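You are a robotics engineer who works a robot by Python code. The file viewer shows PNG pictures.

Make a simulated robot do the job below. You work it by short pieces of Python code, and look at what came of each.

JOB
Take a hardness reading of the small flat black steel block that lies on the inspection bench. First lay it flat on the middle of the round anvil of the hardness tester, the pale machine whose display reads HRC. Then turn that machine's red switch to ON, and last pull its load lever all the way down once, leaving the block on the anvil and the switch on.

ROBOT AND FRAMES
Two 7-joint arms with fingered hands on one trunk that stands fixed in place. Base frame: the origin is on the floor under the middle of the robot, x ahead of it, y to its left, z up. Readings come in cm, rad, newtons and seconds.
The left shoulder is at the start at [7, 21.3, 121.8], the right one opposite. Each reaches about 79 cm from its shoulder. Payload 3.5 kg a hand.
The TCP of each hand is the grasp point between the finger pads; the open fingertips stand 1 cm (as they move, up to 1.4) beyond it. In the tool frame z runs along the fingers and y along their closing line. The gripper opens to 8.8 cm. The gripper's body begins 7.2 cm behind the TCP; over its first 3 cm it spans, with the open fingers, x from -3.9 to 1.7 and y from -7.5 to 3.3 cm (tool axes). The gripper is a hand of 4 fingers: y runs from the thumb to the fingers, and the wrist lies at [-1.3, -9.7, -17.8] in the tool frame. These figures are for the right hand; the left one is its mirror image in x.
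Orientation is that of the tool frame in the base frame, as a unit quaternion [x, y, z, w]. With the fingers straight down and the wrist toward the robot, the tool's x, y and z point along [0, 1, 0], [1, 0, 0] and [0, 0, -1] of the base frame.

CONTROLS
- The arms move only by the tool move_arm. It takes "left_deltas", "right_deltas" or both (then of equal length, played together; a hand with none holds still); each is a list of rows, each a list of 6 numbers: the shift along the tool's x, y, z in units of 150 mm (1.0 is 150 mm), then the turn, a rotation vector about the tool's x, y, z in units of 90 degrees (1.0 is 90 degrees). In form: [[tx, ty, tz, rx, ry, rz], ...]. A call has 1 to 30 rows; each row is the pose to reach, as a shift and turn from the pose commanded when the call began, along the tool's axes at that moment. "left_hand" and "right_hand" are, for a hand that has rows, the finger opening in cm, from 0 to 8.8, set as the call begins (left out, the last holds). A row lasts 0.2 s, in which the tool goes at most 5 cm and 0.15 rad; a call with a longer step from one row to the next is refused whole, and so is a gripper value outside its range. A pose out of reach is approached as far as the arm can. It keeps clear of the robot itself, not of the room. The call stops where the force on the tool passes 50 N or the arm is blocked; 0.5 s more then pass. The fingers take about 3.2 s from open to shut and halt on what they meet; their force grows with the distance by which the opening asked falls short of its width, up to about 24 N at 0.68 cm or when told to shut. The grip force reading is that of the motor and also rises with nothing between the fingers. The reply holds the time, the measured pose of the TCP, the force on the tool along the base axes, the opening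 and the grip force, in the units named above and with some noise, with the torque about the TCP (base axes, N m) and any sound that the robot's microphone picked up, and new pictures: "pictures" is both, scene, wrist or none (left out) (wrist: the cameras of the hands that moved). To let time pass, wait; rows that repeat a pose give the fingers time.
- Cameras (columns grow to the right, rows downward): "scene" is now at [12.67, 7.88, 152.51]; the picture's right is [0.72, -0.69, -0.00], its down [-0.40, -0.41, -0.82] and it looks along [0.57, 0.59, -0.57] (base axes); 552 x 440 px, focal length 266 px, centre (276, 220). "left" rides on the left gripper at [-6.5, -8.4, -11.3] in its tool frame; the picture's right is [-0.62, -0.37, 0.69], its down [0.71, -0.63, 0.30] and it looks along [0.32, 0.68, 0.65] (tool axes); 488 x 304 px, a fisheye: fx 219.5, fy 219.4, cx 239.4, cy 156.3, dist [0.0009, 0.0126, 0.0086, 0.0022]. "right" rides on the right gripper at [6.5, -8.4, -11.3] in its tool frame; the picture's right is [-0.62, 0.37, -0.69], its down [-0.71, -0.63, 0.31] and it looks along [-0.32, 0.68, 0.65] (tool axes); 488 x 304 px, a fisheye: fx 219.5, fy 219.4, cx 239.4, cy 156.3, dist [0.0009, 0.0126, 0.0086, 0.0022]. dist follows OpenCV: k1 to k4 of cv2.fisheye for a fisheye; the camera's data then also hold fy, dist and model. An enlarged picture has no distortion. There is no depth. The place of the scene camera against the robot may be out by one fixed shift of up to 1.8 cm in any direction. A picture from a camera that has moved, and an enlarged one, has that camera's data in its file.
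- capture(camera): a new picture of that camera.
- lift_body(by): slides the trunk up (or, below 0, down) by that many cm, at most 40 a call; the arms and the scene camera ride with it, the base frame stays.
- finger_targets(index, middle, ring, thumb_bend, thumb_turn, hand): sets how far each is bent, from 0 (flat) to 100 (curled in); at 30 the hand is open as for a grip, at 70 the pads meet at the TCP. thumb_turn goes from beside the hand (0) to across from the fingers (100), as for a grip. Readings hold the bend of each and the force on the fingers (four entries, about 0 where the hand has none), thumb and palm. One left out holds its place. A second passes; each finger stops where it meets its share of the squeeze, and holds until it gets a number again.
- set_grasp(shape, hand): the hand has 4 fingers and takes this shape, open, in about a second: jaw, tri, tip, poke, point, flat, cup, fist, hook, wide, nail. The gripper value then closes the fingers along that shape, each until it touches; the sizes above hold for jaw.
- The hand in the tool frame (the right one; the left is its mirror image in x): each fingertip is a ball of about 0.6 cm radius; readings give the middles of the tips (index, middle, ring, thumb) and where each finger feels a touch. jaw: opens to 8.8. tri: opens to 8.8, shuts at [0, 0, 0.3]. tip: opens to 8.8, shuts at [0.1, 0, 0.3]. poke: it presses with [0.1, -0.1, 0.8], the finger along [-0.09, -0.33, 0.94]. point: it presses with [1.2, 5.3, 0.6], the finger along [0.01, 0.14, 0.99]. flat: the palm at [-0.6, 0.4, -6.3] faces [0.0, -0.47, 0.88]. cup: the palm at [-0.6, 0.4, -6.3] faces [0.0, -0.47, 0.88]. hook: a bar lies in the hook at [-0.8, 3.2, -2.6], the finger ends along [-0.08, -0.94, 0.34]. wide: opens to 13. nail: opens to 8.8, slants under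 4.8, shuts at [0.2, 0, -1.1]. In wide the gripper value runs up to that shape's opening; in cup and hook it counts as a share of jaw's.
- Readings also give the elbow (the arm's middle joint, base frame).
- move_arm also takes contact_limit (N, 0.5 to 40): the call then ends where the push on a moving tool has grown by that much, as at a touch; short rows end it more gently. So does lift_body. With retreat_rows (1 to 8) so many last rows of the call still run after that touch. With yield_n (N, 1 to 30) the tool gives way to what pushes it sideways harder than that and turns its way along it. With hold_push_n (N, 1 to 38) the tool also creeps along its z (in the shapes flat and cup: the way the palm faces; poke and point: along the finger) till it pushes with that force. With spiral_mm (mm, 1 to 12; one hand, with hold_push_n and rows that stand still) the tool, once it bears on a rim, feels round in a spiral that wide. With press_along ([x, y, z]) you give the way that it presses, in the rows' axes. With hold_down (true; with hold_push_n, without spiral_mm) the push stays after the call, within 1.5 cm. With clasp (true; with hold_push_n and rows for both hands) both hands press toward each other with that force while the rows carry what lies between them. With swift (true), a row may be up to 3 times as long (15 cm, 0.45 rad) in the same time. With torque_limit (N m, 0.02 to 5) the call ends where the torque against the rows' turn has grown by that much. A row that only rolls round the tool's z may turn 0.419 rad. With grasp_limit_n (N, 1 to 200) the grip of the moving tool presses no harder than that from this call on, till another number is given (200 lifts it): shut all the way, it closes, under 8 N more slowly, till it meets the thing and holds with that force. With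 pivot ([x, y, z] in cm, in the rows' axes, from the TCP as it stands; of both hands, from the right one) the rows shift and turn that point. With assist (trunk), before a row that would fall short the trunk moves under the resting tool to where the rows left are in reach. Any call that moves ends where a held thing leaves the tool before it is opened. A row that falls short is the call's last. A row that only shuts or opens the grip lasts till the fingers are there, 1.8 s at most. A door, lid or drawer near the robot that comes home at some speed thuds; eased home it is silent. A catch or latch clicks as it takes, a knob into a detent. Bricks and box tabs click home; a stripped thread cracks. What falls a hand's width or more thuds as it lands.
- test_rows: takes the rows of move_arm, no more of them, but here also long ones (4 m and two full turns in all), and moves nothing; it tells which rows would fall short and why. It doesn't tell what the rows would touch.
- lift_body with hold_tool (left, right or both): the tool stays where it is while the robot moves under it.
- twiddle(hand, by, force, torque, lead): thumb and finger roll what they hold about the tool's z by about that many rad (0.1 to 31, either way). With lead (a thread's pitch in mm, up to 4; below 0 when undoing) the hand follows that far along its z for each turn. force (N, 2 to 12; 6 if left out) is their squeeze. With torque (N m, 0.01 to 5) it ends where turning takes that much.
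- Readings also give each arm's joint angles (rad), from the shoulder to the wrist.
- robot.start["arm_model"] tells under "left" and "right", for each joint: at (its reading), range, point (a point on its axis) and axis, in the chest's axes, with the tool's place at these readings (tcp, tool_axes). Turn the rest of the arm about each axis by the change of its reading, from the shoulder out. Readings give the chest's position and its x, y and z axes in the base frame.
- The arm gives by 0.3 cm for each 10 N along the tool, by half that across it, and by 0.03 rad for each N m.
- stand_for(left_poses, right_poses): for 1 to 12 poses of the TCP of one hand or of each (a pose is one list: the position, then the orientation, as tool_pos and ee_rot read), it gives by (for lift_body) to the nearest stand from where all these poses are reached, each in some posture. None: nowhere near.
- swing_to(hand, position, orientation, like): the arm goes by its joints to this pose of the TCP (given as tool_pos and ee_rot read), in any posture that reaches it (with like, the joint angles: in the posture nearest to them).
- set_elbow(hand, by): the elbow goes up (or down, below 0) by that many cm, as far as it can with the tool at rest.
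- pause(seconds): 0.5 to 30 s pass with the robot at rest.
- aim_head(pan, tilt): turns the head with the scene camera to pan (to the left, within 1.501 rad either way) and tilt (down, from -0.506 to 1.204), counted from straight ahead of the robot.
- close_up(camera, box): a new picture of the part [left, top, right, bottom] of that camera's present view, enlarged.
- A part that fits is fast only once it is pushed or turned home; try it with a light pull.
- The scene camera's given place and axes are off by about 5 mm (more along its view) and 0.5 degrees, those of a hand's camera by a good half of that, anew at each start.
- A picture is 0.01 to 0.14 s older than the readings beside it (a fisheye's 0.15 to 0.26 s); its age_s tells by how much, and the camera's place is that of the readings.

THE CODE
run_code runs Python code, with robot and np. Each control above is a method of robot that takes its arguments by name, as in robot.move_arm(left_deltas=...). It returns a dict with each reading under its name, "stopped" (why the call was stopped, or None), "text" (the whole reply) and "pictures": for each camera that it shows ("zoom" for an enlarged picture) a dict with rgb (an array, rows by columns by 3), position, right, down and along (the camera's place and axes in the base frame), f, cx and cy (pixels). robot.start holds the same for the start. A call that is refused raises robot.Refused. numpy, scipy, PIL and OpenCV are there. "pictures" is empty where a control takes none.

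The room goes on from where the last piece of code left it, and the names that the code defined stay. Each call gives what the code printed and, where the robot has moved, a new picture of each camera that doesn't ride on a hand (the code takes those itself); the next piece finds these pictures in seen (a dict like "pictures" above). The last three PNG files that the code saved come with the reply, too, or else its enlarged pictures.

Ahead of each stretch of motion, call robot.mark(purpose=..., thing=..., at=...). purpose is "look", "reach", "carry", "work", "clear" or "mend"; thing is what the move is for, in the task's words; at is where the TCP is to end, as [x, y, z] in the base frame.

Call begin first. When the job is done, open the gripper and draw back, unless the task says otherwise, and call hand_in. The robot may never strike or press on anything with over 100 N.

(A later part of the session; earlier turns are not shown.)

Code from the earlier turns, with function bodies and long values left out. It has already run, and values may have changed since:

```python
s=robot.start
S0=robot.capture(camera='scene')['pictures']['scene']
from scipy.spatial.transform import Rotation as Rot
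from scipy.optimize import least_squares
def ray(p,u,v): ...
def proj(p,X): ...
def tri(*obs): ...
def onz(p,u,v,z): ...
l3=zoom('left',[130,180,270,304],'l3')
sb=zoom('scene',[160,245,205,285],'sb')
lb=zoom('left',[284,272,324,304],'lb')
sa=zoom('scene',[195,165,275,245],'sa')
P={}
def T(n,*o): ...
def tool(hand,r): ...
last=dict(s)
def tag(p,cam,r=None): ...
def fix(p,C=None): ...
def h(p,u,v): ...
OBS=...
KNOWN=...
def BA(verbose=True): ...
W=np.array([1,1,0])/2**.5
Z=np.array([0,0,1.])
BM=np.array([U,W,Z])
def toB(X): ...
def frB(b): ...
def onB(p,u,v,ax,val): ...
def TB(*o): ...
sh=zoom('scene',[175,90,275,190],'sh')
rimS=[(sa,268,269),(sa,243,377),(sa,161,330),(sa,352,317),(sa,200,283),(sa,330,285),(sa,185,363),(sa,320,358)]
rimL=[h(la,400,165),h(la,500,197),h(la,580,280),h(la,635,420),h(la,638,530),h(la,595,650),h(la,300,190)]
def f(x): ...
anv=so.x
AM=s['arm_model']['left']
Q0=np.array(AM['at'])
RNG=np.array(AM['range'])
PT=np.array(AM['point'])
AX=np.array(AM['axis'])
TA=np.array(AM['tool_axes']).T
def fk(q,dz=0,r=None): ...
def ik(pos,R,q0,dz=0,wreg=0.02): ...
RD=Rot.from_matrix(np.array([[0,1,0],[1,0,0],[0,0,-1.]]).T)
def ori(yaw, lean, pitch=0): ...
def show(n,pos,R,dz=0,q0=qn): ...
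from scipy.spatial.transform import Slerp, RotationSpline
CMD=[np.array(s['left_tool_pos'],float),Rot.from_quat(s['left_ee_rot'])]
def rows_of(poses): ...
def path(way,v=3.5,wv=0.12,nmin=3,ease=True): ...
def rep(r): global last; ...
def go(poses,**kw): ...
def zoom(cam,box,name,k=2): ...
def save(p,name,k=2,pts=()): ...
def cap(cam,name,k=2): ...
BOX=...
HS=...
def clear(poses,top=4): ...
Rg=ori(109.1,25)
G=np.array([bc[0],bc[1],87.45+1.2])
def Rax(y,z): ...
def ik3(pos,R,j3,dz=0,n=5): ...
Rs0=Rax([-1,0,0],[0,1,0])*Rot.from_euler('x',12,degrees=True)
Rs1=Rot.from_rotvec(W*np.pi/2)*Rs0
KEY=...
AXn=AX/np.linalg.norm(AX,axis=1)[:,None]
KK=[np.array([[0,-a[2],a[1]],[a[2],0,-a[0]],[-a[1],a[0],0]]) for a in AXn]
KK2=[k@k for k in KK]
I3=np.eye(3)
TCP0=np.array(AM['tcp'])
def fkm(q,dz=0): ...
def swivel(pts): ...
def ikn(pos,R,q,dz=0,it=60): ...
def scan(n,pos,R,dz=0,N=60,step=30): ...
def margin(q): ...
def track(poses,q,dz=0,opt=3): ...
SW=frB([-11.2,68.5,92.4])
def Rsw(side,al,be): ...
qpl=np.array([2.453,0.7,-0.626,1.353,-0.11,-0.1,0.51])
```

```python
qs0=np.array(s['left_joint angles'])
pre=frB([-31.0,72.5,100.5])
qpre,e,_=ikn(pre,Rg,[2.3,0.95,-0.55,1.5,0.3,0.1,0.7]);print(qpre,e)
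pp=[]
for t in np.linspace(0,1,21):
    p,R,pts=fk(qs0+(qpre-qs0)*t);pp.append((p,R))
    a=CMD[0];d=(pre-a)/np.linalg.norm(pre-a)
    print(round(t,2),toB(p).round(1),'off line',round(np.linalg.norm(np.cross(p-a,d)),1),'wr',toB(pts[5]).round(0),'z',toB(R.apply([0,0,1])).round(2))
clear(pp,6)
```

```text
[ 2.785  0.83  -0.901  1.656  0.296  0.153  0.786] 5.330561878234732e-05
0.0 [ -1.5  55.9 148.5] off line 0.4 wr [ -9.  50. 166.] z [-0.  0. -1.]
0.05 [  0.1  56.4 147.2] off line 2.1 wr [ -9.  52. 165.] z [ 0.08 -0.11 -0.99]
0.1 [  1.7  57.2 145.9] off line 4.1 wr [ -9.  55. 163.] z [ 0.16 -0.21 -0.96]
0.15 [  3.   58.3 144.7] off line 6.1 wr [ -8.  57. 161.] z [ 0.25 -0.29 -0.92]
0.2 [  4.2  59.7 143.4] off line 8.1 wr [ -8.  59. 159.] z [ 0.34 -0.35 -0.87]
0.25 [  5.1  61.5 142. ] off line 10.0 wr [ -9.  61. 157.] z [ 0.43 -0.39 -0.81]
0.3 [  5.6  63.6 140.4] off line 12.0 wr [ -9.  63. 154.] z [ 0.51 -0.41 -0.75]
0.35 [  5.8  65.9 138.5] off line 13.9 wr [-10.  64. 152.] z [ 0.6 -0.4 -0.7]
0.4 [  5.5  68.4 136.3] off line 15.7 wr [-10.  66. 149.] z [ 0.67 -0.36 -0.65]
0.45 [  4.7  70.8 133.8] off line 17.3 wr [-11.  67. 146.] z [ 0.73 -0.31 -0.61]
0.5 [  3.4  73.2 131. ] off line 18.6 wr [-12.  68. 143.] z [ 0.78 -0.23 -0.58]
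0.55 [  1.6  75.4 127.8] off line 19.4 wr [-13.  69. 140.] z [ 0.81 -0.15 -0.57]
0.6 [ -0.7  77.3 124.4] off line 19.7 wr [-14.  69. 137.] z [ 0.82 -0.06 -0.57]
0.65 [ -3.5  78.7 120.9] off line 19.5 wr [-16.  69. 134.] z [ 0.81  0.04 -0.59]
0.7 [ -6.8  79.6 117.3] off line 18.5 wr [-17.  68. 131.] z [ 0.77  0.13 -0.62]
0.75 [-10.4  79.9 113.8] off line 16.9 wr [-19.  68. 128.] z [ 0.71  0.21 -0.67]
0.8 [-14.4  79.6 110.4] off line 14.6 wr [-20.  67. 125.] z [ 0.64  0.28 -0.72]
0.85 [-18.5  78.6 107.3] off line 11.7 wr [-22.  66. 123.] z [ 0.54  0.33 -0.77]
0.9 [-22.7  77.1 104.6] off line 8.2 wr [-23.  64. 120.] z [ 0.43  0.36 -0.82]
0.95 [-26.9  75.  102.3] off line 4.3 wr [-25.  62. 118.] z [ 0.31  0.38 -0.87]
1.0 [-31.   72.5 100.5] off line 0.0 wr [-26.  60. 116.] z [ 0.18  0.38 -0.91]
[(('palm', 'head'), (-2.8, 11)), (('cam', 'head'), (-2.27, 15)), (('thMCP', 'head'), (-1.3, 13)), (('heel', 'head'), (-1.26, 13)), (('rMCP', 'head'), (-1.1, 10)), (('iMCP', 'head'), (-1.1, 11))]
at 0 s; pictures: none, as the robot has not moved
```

```python
HC=np.array([c for c,_ in HS.values()]);HR=np.array([r for _,r in HS.values()])
BOX['lever']=([-3,70,127],[0.5,89,144])
def mind(p,Rm,boxes=None):
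    X=(p+HC@Rm.T)@BM.T
    return np.array([(np.linalg.norm(np.maximum(0,np.maximum(np.array(BOX[b][0])-X,X-np.array(BOX[b][1]))),axis=1)-HR).min() for b in (boxes or BOX)])
from math import comb
def bez(C,t):
    n=len(C)-1;return sum(comb(n,i)*t**i*(1-t)**(n-i)*C[i] for i in range(n+1))
qpre,e,_=ikn(pre,Rg,[2.4,0.65,-1.0,1.6,-0.1,0.1,1.0]);print(qpre)
TT=np.linspace(0,1,21)
def f(x):
    C=[qs0]+list(x.reshape(3,7))+[qpre];r=[];Q=np.array([bez(C,t) for t in TT]);F=[fkm(q) for q in Q]
    Pp=np.array([a[0] for a in F])
    r+=list(np.diff(Pp,axis=0).ravel()/3)+list(np.diff(Q,axis=0).ravel()*2)
    for a,b in zip(F[:-1],F[1:]): r+=list((b[1]-a[1]).ravel()*5)
    for a in F[1:-2]: r+=list(np.maximum(0,7-mind(a[0],a[1],['head','lever','base']))*0.7)
    return np.array(r)
x0=np.array([qs0+(qpre-qs0)*t for t in(.25,.5,.75)])
lo=np.tile(RNG[:,0]+0.1,3);hi=np.tile(RNG[:,1]-0.1,3)
so=least_squares(f,np.clip(x0.ravel(),lo+1e-3,hi-1e-3),bounds=(lo,hi),max_nfev=30)
C=[qs0]+list(so.x.reshape(3,7))+[qpre]
off=CMD[0]-fk(qs0)[0]
n=26;x=(np.arange(n)+0.5)/n;sp=np.minimum(1,np.minimum(x,1-x)/0.15);tt=np.cumsum(sp)/sp.sum()
ps=[]
for t in tt:
    q=bez(C,t);p,R,pts=fk(q);ps.append((p+off*(1-t),R))
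    print(round(t,2),toB(p).round(1),q.round(2),toB(R.apply([0,0,1])).round(2))
ps[-1]=(pre,Rg)
clear(ps)
al=[tuple(CMD)]+ps
print(max(np.linalg.norm(b[0]-a[0]) for a,b in zip(al,al[1:])),max((b[1]*a[1].inv()).magnitude() for a,b in zip(al,al[1:])))
t=robot.test_rows(left_deltas=rows_of(ps));print({k:v for k,v in t.items() if k!='pictures'})
```

```text
[ 2.436  0.651 -1.034  1.663 -0.061  0.128  1.066]
0.01 [ -1.4  56.  148.3] [ 2.96  0.52 -0.06  0.57 -1.29 -1.91  0.85] [-0.02 -0.   -1.  ]
0.02 [ -1.   56.3 147.4] [ 2.96  0.48 -0.15  0.6  -1.3  -1.86  0.86] [-0.06 -0.02 -1.  ]
0.05 [ -0.6  56.8 146.1] [ 2.95  0.42 -0.29  0.64 -1.3  -1.79  0.87] [-0.13 -0.05 -0.99]
0.09 [ -0.8  57.3 144.2] [ 2.93  0.33 -0.48  0.72 -1.29 -1.7   0.86] [-0.2  -0.1  -0.98]
0.14 [ -1.6  57.7 142.3] [ 2.92  0.25 -0.66  0.82 -1.26 -1.61  0.83] [-0.24 -0.16 -0.96]
0.18 [ -2.9  57.8 140.5] [ 2.91  0.18 -0.81  0.92 -1.23 -1.51  0.79] [-0.25 -0.21 -0.94]
0.23 [ -4.4  57.8 138.8] [ 2.9   0.11 -0.95  1.04 -1.19 -1.42  0.74] [-0.23 -0.26 -0.94]
0.27 [ -5.9  57.9 137.2] [ 2.89  0.07 -1.06  1.16 -1.14 -1.32  0.68] [-0.18 -0.29 -0.94]
0.32 [ -7.5  58.  135.5] [ 2.88  0.03 -1.15  1.27 -1.08 -1.22  0.62] [-0.12 -0.3  -0.95]
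0.36 [ -9.   58.2 133.7] [ 2.87  0.   -1.23  1.39 -1.02 -1.12  0.57] [-0.05 -0.3  -0.95]
0.41 [-10.5  58.6 131.7] [ 2.86 -0.01 -1.29  1.5  -0.96 -1.02  0.52] [ 0.02 -0.27 -0.96]
0.45 [-12.1  59.2 129.6] [ 2.85 -0.02 -1.33  1.6  -0.89 -0.91  0.48] [ 0.09 -0.24 -0.97]
0.5 [-13.6  59.9 127.3] [ 2.84 -0.01 -1.36  1.69 -0.82 -0.8   0.45] [ 0.15 -0.19 -0.97]
0.55 [-15.2  60.6 125. ] [ 2.82  0.01 -1.38  1.77 -0.75 -0.68  0.44] [ 0.19 -0.14 -0.97]
0.59 [-16.9  61.4 122.5] [ 2.81  0.04 -1.39  1.84 -0.68 -0.57  0.44] [ 0.23 -0.09 -0.97]
0.64 [-18.5  62.2 119.9] [ 2.79  0.08 -1.38  1.89 -0.61 -0.45  0.45] [ 0.24 -0.03 -0.97]
0.68 [-20.2  63.1 117.4] [ 2.76  0.13 -1.36  1.93 -0.54 -0.34  0.48] [ 0.25  0.02 -0.97]
0.73 [-21.8  64.1 114.9] [ 2.74  0.18 -1.34  1.95 -0.47 -0.23  0.53] [ 0.25  0.08 -0.97]
0.77 [-23.4  65.2 112.4] [ 2.7   0.25 -1.3   1.95 -0.4  -0.13  0.59] [ 0.24  0.13 -0.96]
0.82 [-24.9  66.4 110. ] [ 2.66  0.32 -1.26  1.93 -0.34 -0.04  0.66] [ 0.23  0.18 -0.96]
0.86 [-26.3  67.8 107.7] [ 2.62  0.4  -1.21  1.89 -0.27  0.03  0.75] [ 0.22  0.23 -0.95]
0.91 [-27.7  69.3 105.3] [ 2.57  0.48 -1.16  1.84 -0.2   0.09  0.85] [ 0.21  0.28 -0.94]
0.95 [-29.   70.8 103.2] [ 2.51  0.55 -1.11  1.77 -0.14  0.12  0.94] [ 0.2   0.33 -0.92]
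0.98 [-30.1  71.7 101.7] [ 2.47  0.61 -1.07  1.71 -0.1   0.13  1.01] [ 0.19  0.36 -0.91]
0.99 [-30.8  72.3 100.8] [ 2.45  0.64 -1.04  1.68 -0.07  0.13  1.05] [ 0.19  0.37 -0.91]
1.0 [-31.   72.5 100.5] [ 2.44  0.65 -1.03  1.66 -0.06  0.13  1.07] [ 0.18  0.38 -0.91]
[(('cam', 'head'), (5.11, 23)), (('thumb', 'base'), (5.29, 24)), (('rMCP', 'lever'), (6.13, 6)), (('iPIP', 'lever'), (6.16, 7))]
3.1411288397786334 0.12712684596827467
{'stopped': None, 'text': 'every row is in reach\nleft fingertips at the last pose, as now bent (base frame): [[28.2, 77.8, 100.7], [27.0, 77.5, 100.0], [25.7, 77.0, 99.7], [31.0, 68.2, 100.6]]', 'every row is in reach': '', 'left fingertips at the last pose, as now bent (base frame)': [[28.2, 77.8, 100.7], [27.0, 77.5, 100.0], [25.7, 77.0, 99.7], [31.0, 68.2, 100.6]]}
at 0 s; pictures: scene
```

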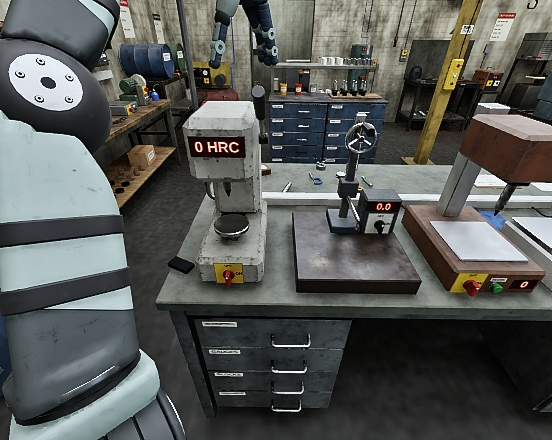

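```python
robot.mark(purpose='reach',thing='small flat black steel block',at=[float(a) for a in G])
r=robot.set_grasp(shape='tri',hand='left');rep(r)
r=go(ps,pictures='wrist')
L1=cap('left','L1');S1=cap('scene','S1')
corn=[P[n] for n in('b_farleft','b_nearleft','b_nearright','b_farright')]
save(L1,'L1',2,corn)
print(S1['position'])
```

```text
t 0.9 stopped None 
 tcpB [ -1.648  56.392 148.3  ] F_B [-0.283  0.283 -0.8  ] T_B [-0.014  0.028  0.01 ] width 8.64 grip 0.1 
 ff [0.1, 0.0, 0.0, 0.1, 0.0, 0.0] bend [31.0, 30.0, 92.0, 30.0, 97.0] tips [[-0.66, 4.83, 0.17], [0.68, 4.98, 0.34], [2.15, -0.69, -4.22], [-0.04, -5.04, 0.06]] 
 q [2.964, 0.536, -0.024, 0.565, -1.285, -1.92, 0.841] elbowB [-15.754  35.879 146.19 ] chest [0.21, 0.16, 121.83]
t 7.0 stopped None 
 tcpB [-30.971  72.379 100.7  ] F_B [-0.071  0.071  0.6  ] T_B [-0.028 -0.     0.03 ] width 8.64 grip 0.0 
 ff [0.0, 0.0, 0.0, 0.0, 0.1, 0.0] bend [31.0, 30.0, 95.0, 30.0, 97.0] tips [[-0.66, 4.83, 0.17], [0.68, 4.98, 0.34], [2.15, -0.55, -4.53], [-0.04, -5.04, 0.06]] 
 q [2.142, 0.51, -1.223, 1.679, -0.405, 0.18, 1.312] elbowB [ -6.809  46.676 133.99 ] chest [0.27, 0.27, 121.87]
  left joints allow a turn about the tool's z of [1.92, -1.92]
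 err [ 0.029 -0.121  0.2  ] 0.36
[ 12.71   7.96 152.44]
at 7 s; pictures: scene, S1.png, L1.png
```

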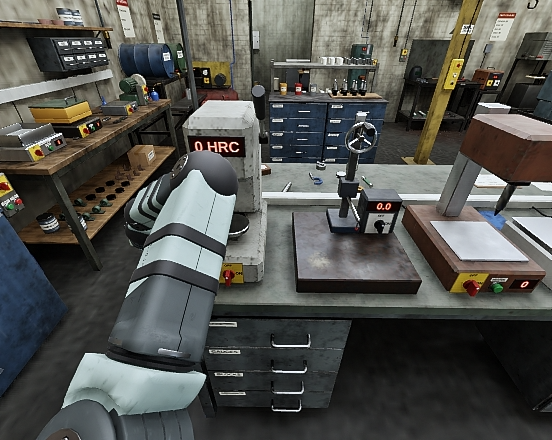

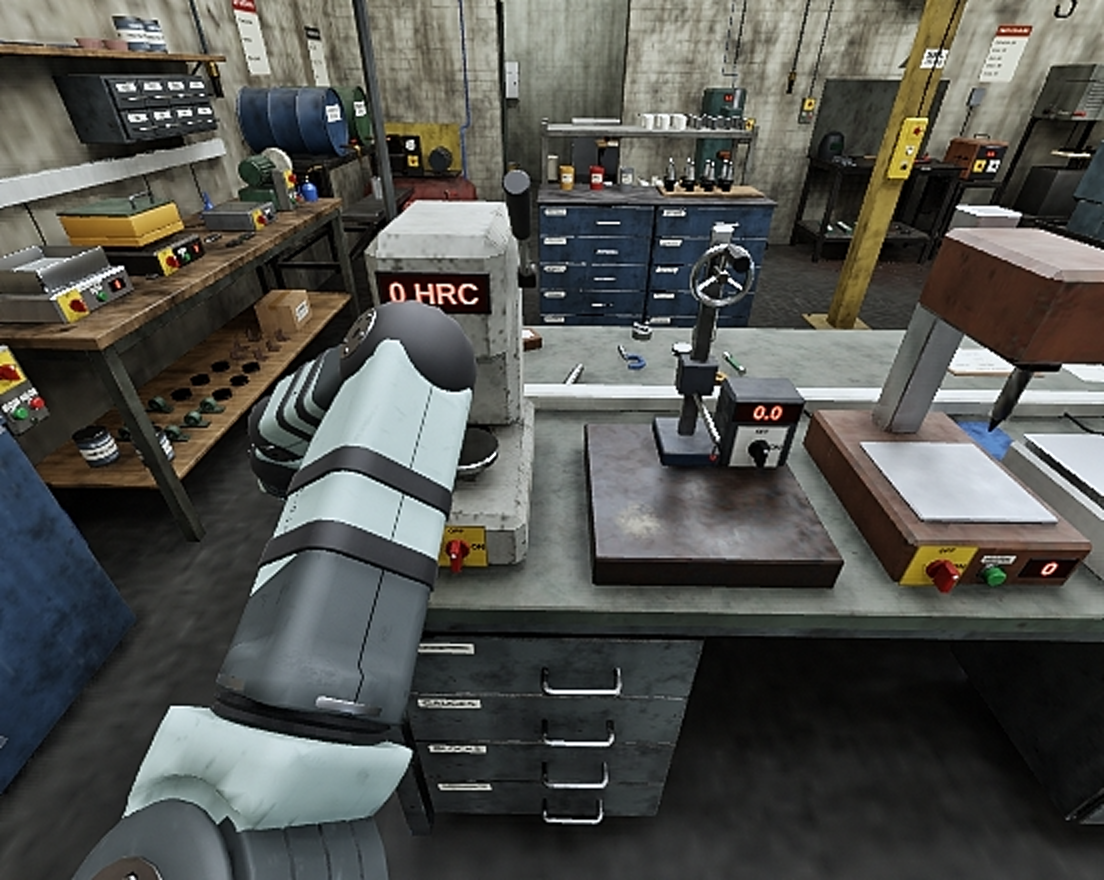

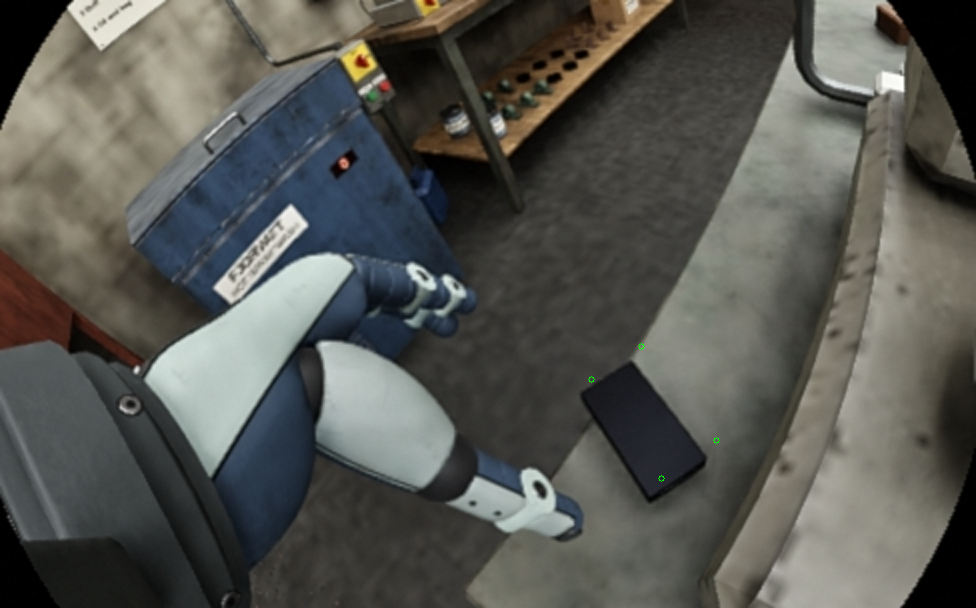

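```python
lb1=zoom('left',[280,172,364,256],'lb1')
lc1=zoom('left',[330,230,420,304],'lc1')
lf1=zoom('left',[180,120,310,285],'lf1')
tp1,tr1=tool('left',last)
save(lf1,'lf1',2,[tp1+tr1.apply(f) for f in last['left_fingertips']])
```

```text
at 7 s; pictures: lb1.png, lc1.png, lf1.png
```

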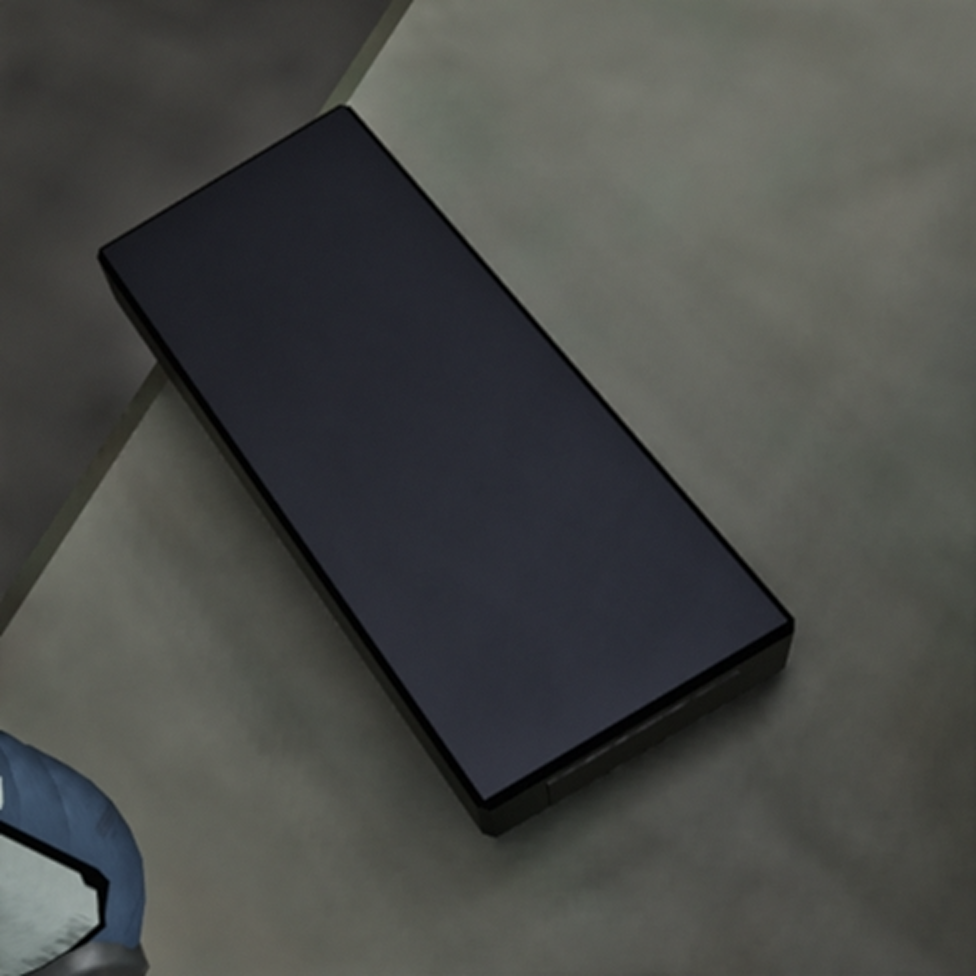

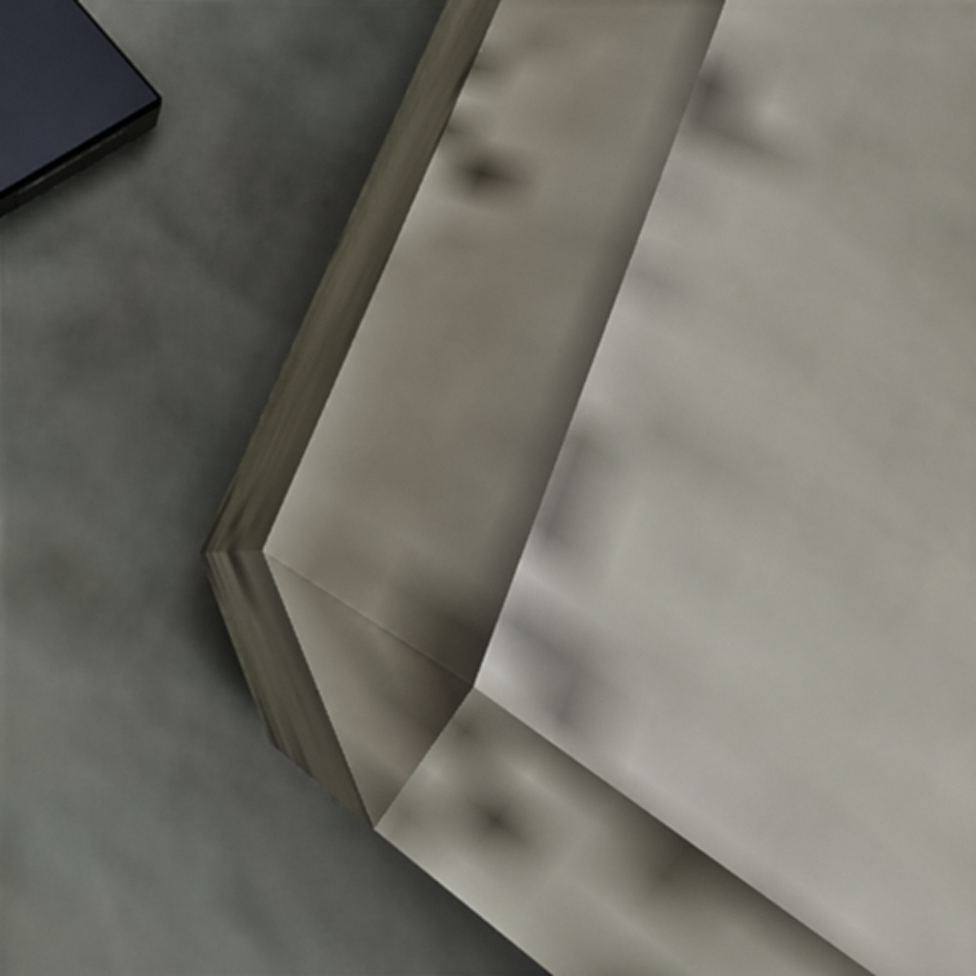

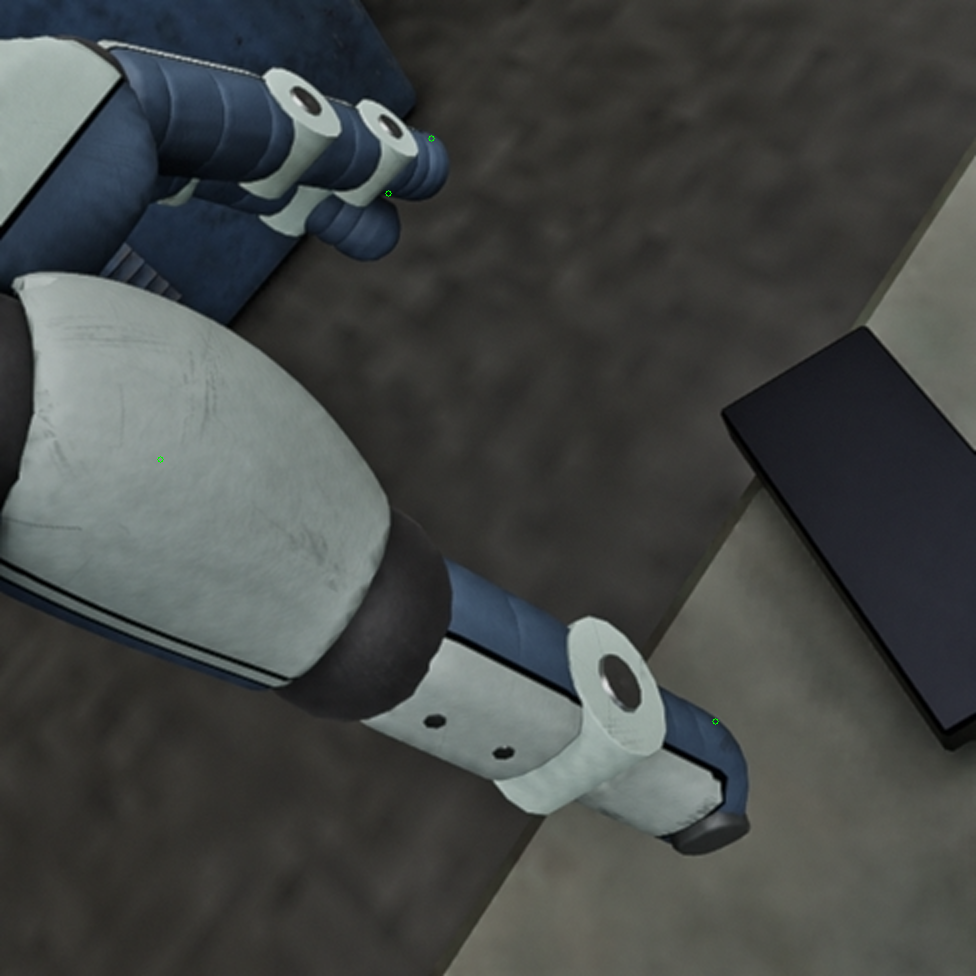

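```python
OBS['b_farleft'].append(h(lb1,345,105));OBS['b_nearleft'].append(h(lb1,99,253));OBS['b_nearright'].append(h(lb1,485,805));OBS['b_farright'].append(h(lb1,792,623))
OBS['b_nearright_bot'].append(h(lb1,491,838));OBS['b_farright_bot'].append(h(lb1,786,668))
OBS['base_t']=[(sb,457,130),(lb,312,135),h(lc1,474,687)]
OBS['base_s']=[(sb,414,172),(lb,330,183),h(lc1,264,551)]
OBS['base_f']=[(sb,456,212),(lb,383,149),h(lc1,374,828)]
ft=last['left_fingertips']
KNOWN+=[(lf1,414/2,166/2,tp1+tr1.apply(ft[0])),(lf1,366/2,227/2,tp1+tr1.apply(ft[1])),(lf1,694/2,780/2,tp1+tr1.apply(ft[3]))]
BA()
for n in OBS: print(n,toB(P[n]))
for a,b in (('b_farleft','b_nearleft'),('b_nearleft','b_nearright'),('b_nearright','b_farright'),('b_farright','b_farleft'),('pl_tl','pl_tr'),('pl_tl','pl_bl'),('sp_nl','sp_nr'),('sp_nl','sp_fl')):
    d=P[b]-P[a];print(a,b,d,np.linalg.norm(d),np.degrees(np.arctan2(d[1],d[0])))
for p,u,v,K in KNOWN: print(proj(fix(p),K)-[u,v])
def f(x):
    r=[]
    for p,u,v in rimS+rimL:
        b=onB(p,u,v,2,x[2]);r.append(np.hypot(b[0]-x[0],b[1]-x[1])-x[3])
    return r
anv=least_squares(f,[-11,81,103,5]).x;print(anv)
```

```text
scene [-0.691 -0.34  -1.445] [-0.165 -0.728 -0.23 ]
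left [-0.484 -0.11  -0.571] [ 0.306  0.154 -0.265]
right [-0.041 -0.245  0.044] [ 0.088 -0.251 -0.285]
b_farleft [35.124 78.993 89.572] [0.084 0.165 0.234] [[-1.7, -1.5], [-0.0, 0.1], [0.2, 0.2]]
b_nearleft [31.436 77.722 89.57 ] [0.079 0.155 0.233] [[0.1, -0.7], [-0.3, -0.2], [-0.2, 0.2]]
b_nearright [34.037 70.302 89.576] [0.062 0.115 0.233] [[-2.3, 1.2], [0.5, -1.2], [0.0, -0.2]]
b_farright [37.688 71.57  89.57 ] [0.071 0.126 0.234] [[-0.6, -0.2], [0.4, -0.3], [0.0, -0.1]]
b_nearright_bot [34.019 70.248 88.115] [0.062 0.111 0.239] [[-0.8, -0.6], [0.4, -1.3], [-0.2, -0.0]]
b_farright_bot [37.665 71.453 88.225] [0.072 0.125 0.259] [[0.0, -1.0], [0.6, -0.8], [-0.2, -0.1]]
pl_tl [38.558 59.984 97.252] [0.071 0.125 0.211] [[1.2, 1.2], [-0.2, 1.5]]
pl_tr [44.578 54.026 97.25 ] [0.089 0.124 0.211] [[0.6, 0.8], [0.6, -0.0], [-0.4, -1.2]]
pl_br [44.569 54.03  88.836] [0.091 0.125 0.248] [[-0.4, -1.7], [-0.3, 0.8], [2.2, 1.0]]
pl_bl [38.55  59.985 88.834] [0.071 0.125 0.248] [[1.2, -1.0], [0.0, -0.2]]
dot [39.275 54.7   94.477] [0.088 0.133 0.256] [[2.1, -0.1], [-0.1, 0.9]]
probe [ 74.761  36.647 103.589] [0.319 0.22  0.34 ] [[0.6, -0.2], [-0.1, 0.0], [0.0, 0.4]]
dot2 [ 87.111  33.653 100.13 ] [0.472 0.263 0.436] [[-0.5, 0.2], [0.1, -0.0], [-0.0, -0.4]]
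sp_nl [54.196 40.848 94.134] [0.178 0.165 0.331] [[0.2, -0.1], [-0.1, 0.4], [-0.2, 0.1]]
sp_fl [78.822 65.598 94.133] [0.281 0.318 0.333] [[-0.4, -0.0], [-0.0, -0.1], [0.1, -0.5]]
sp_nr [79.137 16.103 94.134] [0.364 0.211 0.333] [[-0.4, -0.1], [-0.1, 1.3], [-0.4, -0.3]]
gp_tl [ 86.501  38.947 102.893] [0.456 0.278 0.414] [[0.3, 0.2], [-0.2, -0.2], [-0.1, -0.0]]
gp_tr [ 92.45   32.923 102.956] [0.538 0.28  0.44 ] [[0.0, 0.1], [0.0, -0.1], [0.1, -0.0]]
gb_fl [86.664 55.187 97.129] [0.468 0.374 0.492] [[0.4, 0.4], [-0.2, -0.3], [-0.0, -0.1]]
base_t [36.635 64.13  98.059] [0.071 0.101 0.173] [[3.4, 0.4], [-0.3, 1.5], [0.0, -0.0]]
base_s [35.59  65.185 96.494] [0.064 0.103 0.18 ] [[0.1, 0.8], [-0.3, 0.6], [0.1, 0.0]]
base_f [35.583 63.063 96.498] [0.064 0.093 0.166] [[-0.4, 1.3], [-0.3, 0.7], [0.2, -0.0]]
cost 20.87386348497209
b_farleft [-31.021  80.693  89.572]
b_nearleft [-32.729  77.186  89.57 ]
b_nearright [-25.644  73.779  89.576]
b_farright [-23.958  77.257  89.57 ]
b_nearright_bot [-25.617  73.728  88.115]
b_farright_bot [-23.892  77.158  88.225]
pl_tl [-15.15   69.68   97.252]
pl_tr [-6.681 69.723 97.25 ]
pl_br [-6.689 69.72  88.836]
pl_bl [-15.156  69.675  88.834]
dot [-10.907  66.45   94.477]
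probe [ 26.951  78.777 103.589]
dot2 [ 37.801  85.393 100.13 ]
sp_nl [ 9.439 67.206 94.134]
sp_fl [  9.351 102.121  94.133]
sp_nr [44.571 67.345 94.134]
gp_tl [ 33.626  88.705 102.893]
gp_tr [ 42.092  88.652 102.956]
gb_fl [ 22.258 100.304  97.129]
base_t [-19.442  71.252  98.059]
base_s [-20.927  71.259  96.494]
base_f [-19.431  69.754  96.498]
b_farleft b_nearleft [-3.688 -1.271 -0.002] 3.900590309557754 -160.97999522664773
b_nearleft b_nearright [ 2.601 -7.42   0.006] 7.862324854959902 -70.68431345668108
b_nearright b_farright [ 3.652  1.268 -0.005] 3.8655797260450826 19.146969964256044
b_farright b_farleft [-2.565  7.423  0.001] 7.85365422744841 109.0604994929174
pl_tl pl_tr [ 6.02  -5.958 -0.003] 8.46947187311988 -44.7050333654797
pl_tl pl_bl [-0.008  0.001 -8.419] 8.418666236809013 170.58084688418163
sp_nl sp_nr [ 24.94  -24.745   0.   ] 35.132917583428906 -44.77420903781114
sp_nl sp_fl [24.626 24.75  -0.001] 34.91430659157819 45.14399689454187
[-1.328  2.314]
[-1.781 -0.986]
[-0.442  3.227]
[-9.288 -8.973]
[-0.716 -1.09 ]
[ 1.951 -4.929]
[ -6.626 -15.187]
[-11.008  80.79  103.511   5.274]
at 7 s; pictures: none, as the robot has not moved
```

```python
uc=anv[0]
print('ind',onB(sa,242,174,1,anv[1]))
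a=TB(h(sh,238,241),(l3,259,349))[0];b=TB(h(sh,231,343),(l3,305,358))[0];c=TB(h(sh,176,320),(l3,279,381))[0];print(a,b,c)
wf=b[1]
for n,(u,v) in dict(ftl=(231,343),ftr=(702,349),fbl=(302,775),fbr=(728,781)).items(): print(n,onB(sh,u/2,v/2,1,wf))
for n,(u,v) in dict(sbl=(253,745),sbr=(805,752),bl=(335,808),br=(738,813)).items(): print(n,onB(sh,u/2,v/2,1,wf+2))
zb=88.03
print('bench',onB(S0,156,303,2,zb),onB(S0,400,307,2,zb),onB(L1,234,296,2,zb),onB(lb1,0,635/2,2,zb))
BOX={'bench':([-31.6,62.5,84],[120,140,88.03]),'cab':([-30,65,0],[25,130,84]),'base':([-20.95,69.75,87],[-0.95,106,98.05]),'head':([-19,73.7,120.1],[-3,100,136.1]),'col':([-19,91,97],[-3,105,125]),'ind':([-12.1,79.7,113],[-9.9,81.9,120]),'anvil':([-16,75.8,102],[-6,85.8,103.5]),'plate':([9,67,87],[45,103,94.1]),'lever':([-3,70,127],[0.5,89,144])}
from scipy.spatial import ConvexHull, cKDTree
def chbox(lo,hi,c):
    pts=[]
    for sx in(0,1):
        for sy in(0,1):
            for sz in(0,1):
                S=np.array([sx,sy,sz]);k=np.where(S,hi,lo).astype(float);d=np.where(S,-c,c)
                for i in range(3):
                    e=d.copy();e[i]=0;pts.append(k+e)
    pts=np.array(pts);H=ConvexHull(pts);rng=np.random.default_rng(0)
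    return cKDTree(np.vstack([rng.dirichlet([.6,.6,.6],1500)@pts[t] for t in H.simplices]))
headT=chbox(*BOX['head'],2.0);baseT=chbox(*BOX['base'],1.5)
bc=np.mean([P[n] for n in('b_farleft','b_nearleft','b_nearright','b_farright')],0)
def dd(p,R,T):return [round(float(T.query(toB(p+R.apply(c)))[0]),1) for c in([-6.5,-8.4,-11.3],[-7.1,-9.8,-12.6],[1.3,-9.7,-17.8],[1.3,-6.5,-13.5])]
for le in(25,30,35):
    p=np.array([bc[0],bc[1],89.2]);R=ori(109.1,le);cm=toB(p+R.apply([-7.1,-9.8,-12.6]))
    print(le,'pick',dd(p,R,baseT),cm,'to anvil',np.hypot(*(cm[:2]-anv[:2]))-5.5)
    for yaw in(35,45,55,65,75,85):
        print('   ',yaw,dd(frB([anv[0],anv[1],anv[2]+1.2+0.6]),ori(yaw,le),headT))
sw_=zoom('scene',[110,160,200,260],'sw_')
```

```text
ind [-11.028  80.79  112.901]
[-17.002  75.815 135.965] [-17.089  74.16  133.872] [-19.002  75.957 133.923]
ftl [-17.114  74.16  133.877]
ftr [ -5.118  74.16  133.904]
fbl [-17.213  74.16  121.839]
fbr [ -5.123  74.16  121.865]
sbl [-19.167  76.16  121.803]
sbr [ -3.107  76.16  121.861]
bl [-17.078  76.16  119.817]
br [ -5.158  76.16  119.866]
bench [-31.18   62.554  88.03 ] [38.484 62.741 88.03 ] [-31.369  63.149  88.03 ] [-31.563  72.403  88.03 ]
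25 pick [4.2, 5.6, 9.9, 7.0] [-19.038  73.946 103.62 ] to anvil 5.05033943473936
    35 [3.7, 3.6, 3.9, 3.6]
    45 [3.6, 3.6, 4.0, 3.5]
    55 [3.4, 3.4, 4.2, 4.0]
    65 [3.0, 2.9, 5.1, 4.6]
    75 [2.4, 2.3, 5.8, 5.0]
    85 [1.9, 1.9, 6.1, 5.2]
30 pick [4.4, 5.6, 10.4, 7.3] [-19.588  72.812 103.662] to anvil 6.216291558099549
    35 [3.5, 3.4, 4.9, 4.7]
    45 [3.6, 3.6, 5.1, 4.4]
    55 [3.5, 3.5, 5.2, 4.7]
    65 [3.2, 3.2, 5.8, 5.3]
    75 [2.8, 2.7, 6.6, 5.8]
    85 [2.2, 2.0, 7.1, 6.2]
35 pick [4.5, 5.6, 10.7, 7.8] [-20.139  71.679 103.594] to anvil 7.399053594564332
    35 [3.4, 3.3, 6.2, 5.9]
    45 [3.6, 3.6, 6.3, 5.5]
    55 [3.7, 3.7, 6.3, 5.5]
    65 [3.5, 3.5, 6.7, 6.0]
    75 [3.2, 3.2, 7.6, 6.7]
    85 [2.8, 2.6, 8.1, 7.1]
at 7 s; pictures: sw_.png
```

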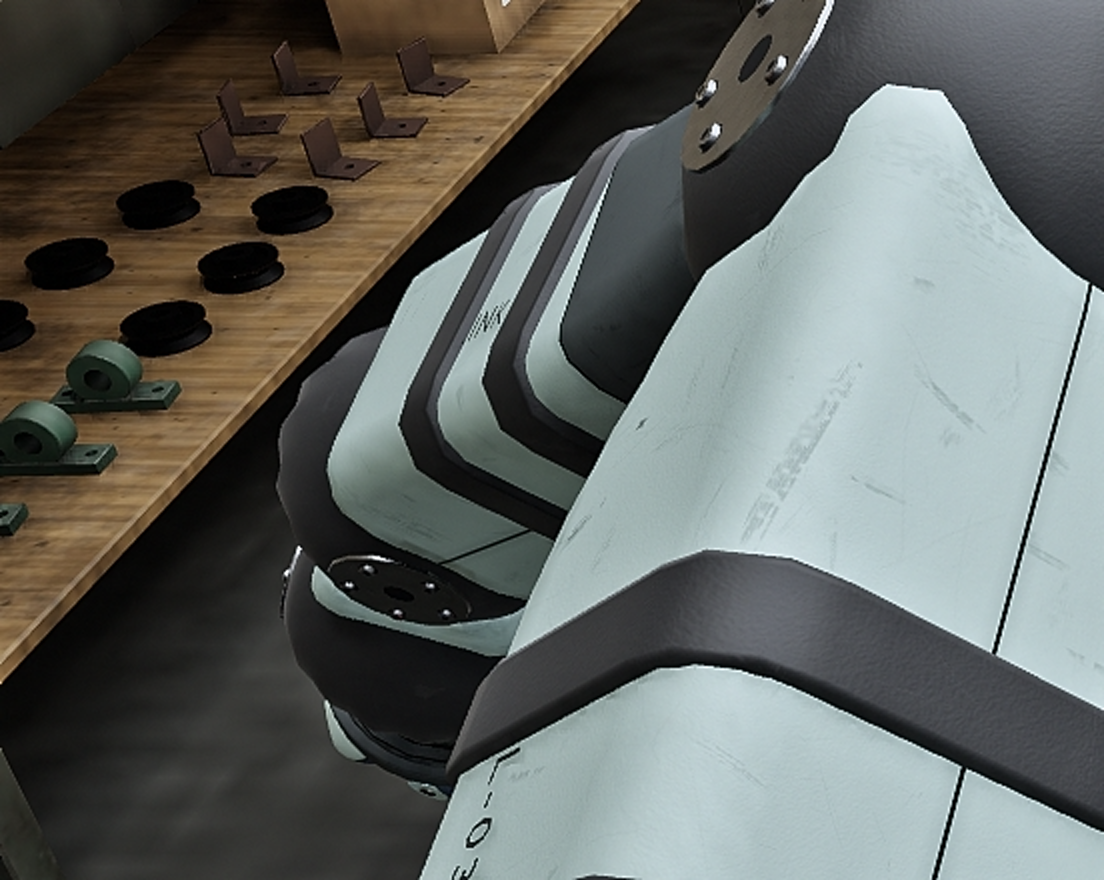

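```python
ax0=tp1+tr1.apply([1.3,-9.7,-17.8]);axd=tr1.apply([0,0.604,0.797])
for (u,v) in((50,342),(5,348),(125,372),(248,590),(200,345),(290,262)):
    o,d=ray(fix(L1),u/2,v/2);n=np.cross(d,axd);n/=np.linalg.norm(n)
    t=np.linalg.lstsq(np.array([d,-axd]).T,ax0-o,rcond=None)[0]
    print((u,v),'radius',round(abs((ax0-o)@n),2),'along',round(t[1],1),tr1.inv().apply(o+d*t[0]-tp1))
ft=np.array(last['left_fingertips'])
ftc=ft.copy();ftc[0,1]=ftc[1,1]=4.5;ftc[3,1]=-4.55;ftc[[0,1,3],2]+=0.1
for le,pi in((30,3),(33,3),(35,3),(35,4)):
    def Rg_(yaw): return Rot.from_euler('z',yaw,degrees=True)*RD*Rot.from_euler('x',-pi,degrees=True)*Rot.from_euler('y',-le,degrees=True)
    R=Rg_(0);t=R.apply(ftc);t[:,2]+=0.65-t[3,2]
    print(le,pi,t.round(2).tolist(),'tcp h',0.65-R.apply(ftc[3])[2])
    for yaw in(50,60,70):
        R=Rg_(yaw);mid=R.apply((ftc[3]+(ftc[0]+ftc[1])/2)/2)
        p=frB([anv[0],anv[1],anv[2]+0.65-R.apply(ftc[3])[2]+0.6])-[mid[0],mid[1],0]
        print('   ',yaw,dd(p,R,headT),'indenter in tool',R.inv().apply(frB([anv[0],anv[1],112.9])-p))
```

```text
(50, 342) radius 3.18 along 7.6 [ -0.766  -3.188 -13.203]
(5, 348) radius 3.23 along 6.8 [ -0.812  -3.634 -13.832]
(125, 372) radius 2.37 along 9.0 [ -0.06   -2.718 -11.804]
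(248, 590) radius 2.44 along 9.2 [ 1.429 -6.115 -9.03 ]
(200, 345) radius 2.51 along 10.9 [ -0.171  -1.514 -10.36 ]
(290, 262) radius 4.04 along 13.5 [-1.645  0.662 -8.708]
30 3 [[4.49, -0.71, 1.34], [4.53, 0.37, 0.52], [-0.7, 4.13, 3.82], [-4.54, -0.11, 0.65]] tcp h 1.0065301775810065
    50 [4.5, 4.6, 6.0, 5.2] indenter in tool [-4.009  0.394 -6.661]
    60 [4.3, 4.4, 6.4, 5.7] indenter in tool [-4.009  0.394 -6.661]
    70 [4.0, 4.0, 7.2, 6.4] indenter in tool [-4.009  0.394 -6.661]
33 3 [[4.49, -0.7, 1.37], [4.53, 0.33, 0.5], [-0.69, 4.27, 3.6], [-4.54, -0.12, 0.65]] tcp h 1.000376287712296
    50 [4.6, 4.7, 6.7, 5.8] indenter in tool [-4.365  0.394 -6.441]
    60 [4.5, 4.6, 6.9, 6.2] indenter in tool [-4.365  0.394 -6.441]
    70 [4.2, 4.2, 7.7, 6.8] indenter in tool [-4.365  0.394 -6.441]
35 3 [[4.49, -0.7, 1.39], [4.53, 0.3, 0.48], [-0.68, 4.36, 3.44], [-4.54, -0.12, 0.65]] tcp h 0.9961016940952692
    50 [4.6, 4.7, 7.2, 6.2] indenter in tool [-4.595  0.394 -6.284]
    60 [4.6, 4.7, 7.4, 6.5] indenter in tool [-4.595  0.394 -6.284]
    70 [4.3, 4.4, 8.1, 7.1] indenter in tool [-4.595  0.394 -6.284]
35 4 [[4.48, -0.7, 1.55], [4.54, 0.3, 0.64], [-0.72, 4.36, 3.51], [-4.53, -0.12, 0.65]] tcp h 1.075249847189299
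    50 [4.8, 5.0, 7.4, 6.3] indenter in tool [-4.545  0.527 -6.213]
    60 [4.8, 4.9, 7.6, 6.6] indenter in tool [-4.545  0.527 -6.213]
    70 [4.5, 4.6, 8.3, 7.3] indenter in tool [-4.545  0.527 -6.213]
at 7 s; pictures: none, as the robot has not moved
```

```python
LE,PI=31,3.3
def Rgr(yaw): return Rot.from_euler('z',yaw,degrees=True)*RD*Rot.from_euler('x',-PI,degrees=True)*Rot.from_euler('y',-LE,degrees=True)
HS['heel']=([1.3,-5.5,-12.5],3.3)
def gpose(c,zs,yaw,hth=0.7):
    R=Rgr(yaw);mid=R.apply((ft[3]+(ft[0]+ft[1])/2)/2+[0,0,0.1])
    return np.array([c[0]-mid[0],c[1]-mid[1],zs+hth-R.apply(ftc[3])[2]]),R
G,Rg=gpose(bc,zb,109.15)
above=G+Rg.apply([0,0,-1.0])+[0,0,2.3]
ps=path([(above,Rg)],v=1.6,wv=0.05);print(len(ps),toB(G));clear(ps);clear([(G,Rg)],6)
r=go(ps,pictures='wrist')
L2=cap('left','L2')
corn=[P[n] for n in('b_farleft','b_nearleft','b_nearright','b_farright')]
lb2=zoom('left',[190,120,350,290],'lb2')
tp2,tr2=tool('left',last)
save(lb2,'lb2',2,corn+[tp2+tr2.apply(f) for f in last['left_fingertips']])
```

```text
8 [-28.451  77.122  89.108]
[(('thumb', 'base'), (2.52, 7)), (('thIP', 'base'), (3.05, 7)), (('thumb', 'bench'), (3.21, 7)), (('cam', 'anvil'), (3.29, 7))]
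[(('thumb', 'bench'), (0.05, 0)), (('index', 'bench'), (1.12, 0)), (('mid', 'bench'), (1.12, 0)), (('cam', 'base'), (1.8, 0)), (('thIP', 'bench'), (2.0, 0)), (('thumb', 'base'), (2.34, 0))]
t 9.1 stopped None 
 tcpB [-28.426  76.311  92.51 ] F_B [ 0.778  1.061 -0.5  ] T_B [ 0.007 -0.035  0.01 ] width 8.64 grip 0.1 
 ff [0.0, 0.0, 0.0, 0.0, 0.2, 0.0] bend [31.0, 30.0, 95.0, 30.0, 97.0] tips [[-0.66, 4.83, 0.17], [0.68, 4.98, 0.34], [2.15, -0.55, -4.53], [-0.04, -5.04, 0.06]] 
 q [1.881, 0.59, -0.908, 1.51, -0.155, 0.34, 1.518] elbowB [ -7.113  49.017 127.34 ] chest [0.31, 0.3, 121.88]
  left joints allow a turn about the tool's z of [2.443, -1.745]
 err [ 0.205 -0.326  0.246] 0.35
at 9 s; pictures: scene, L2.png, lb2.png
```

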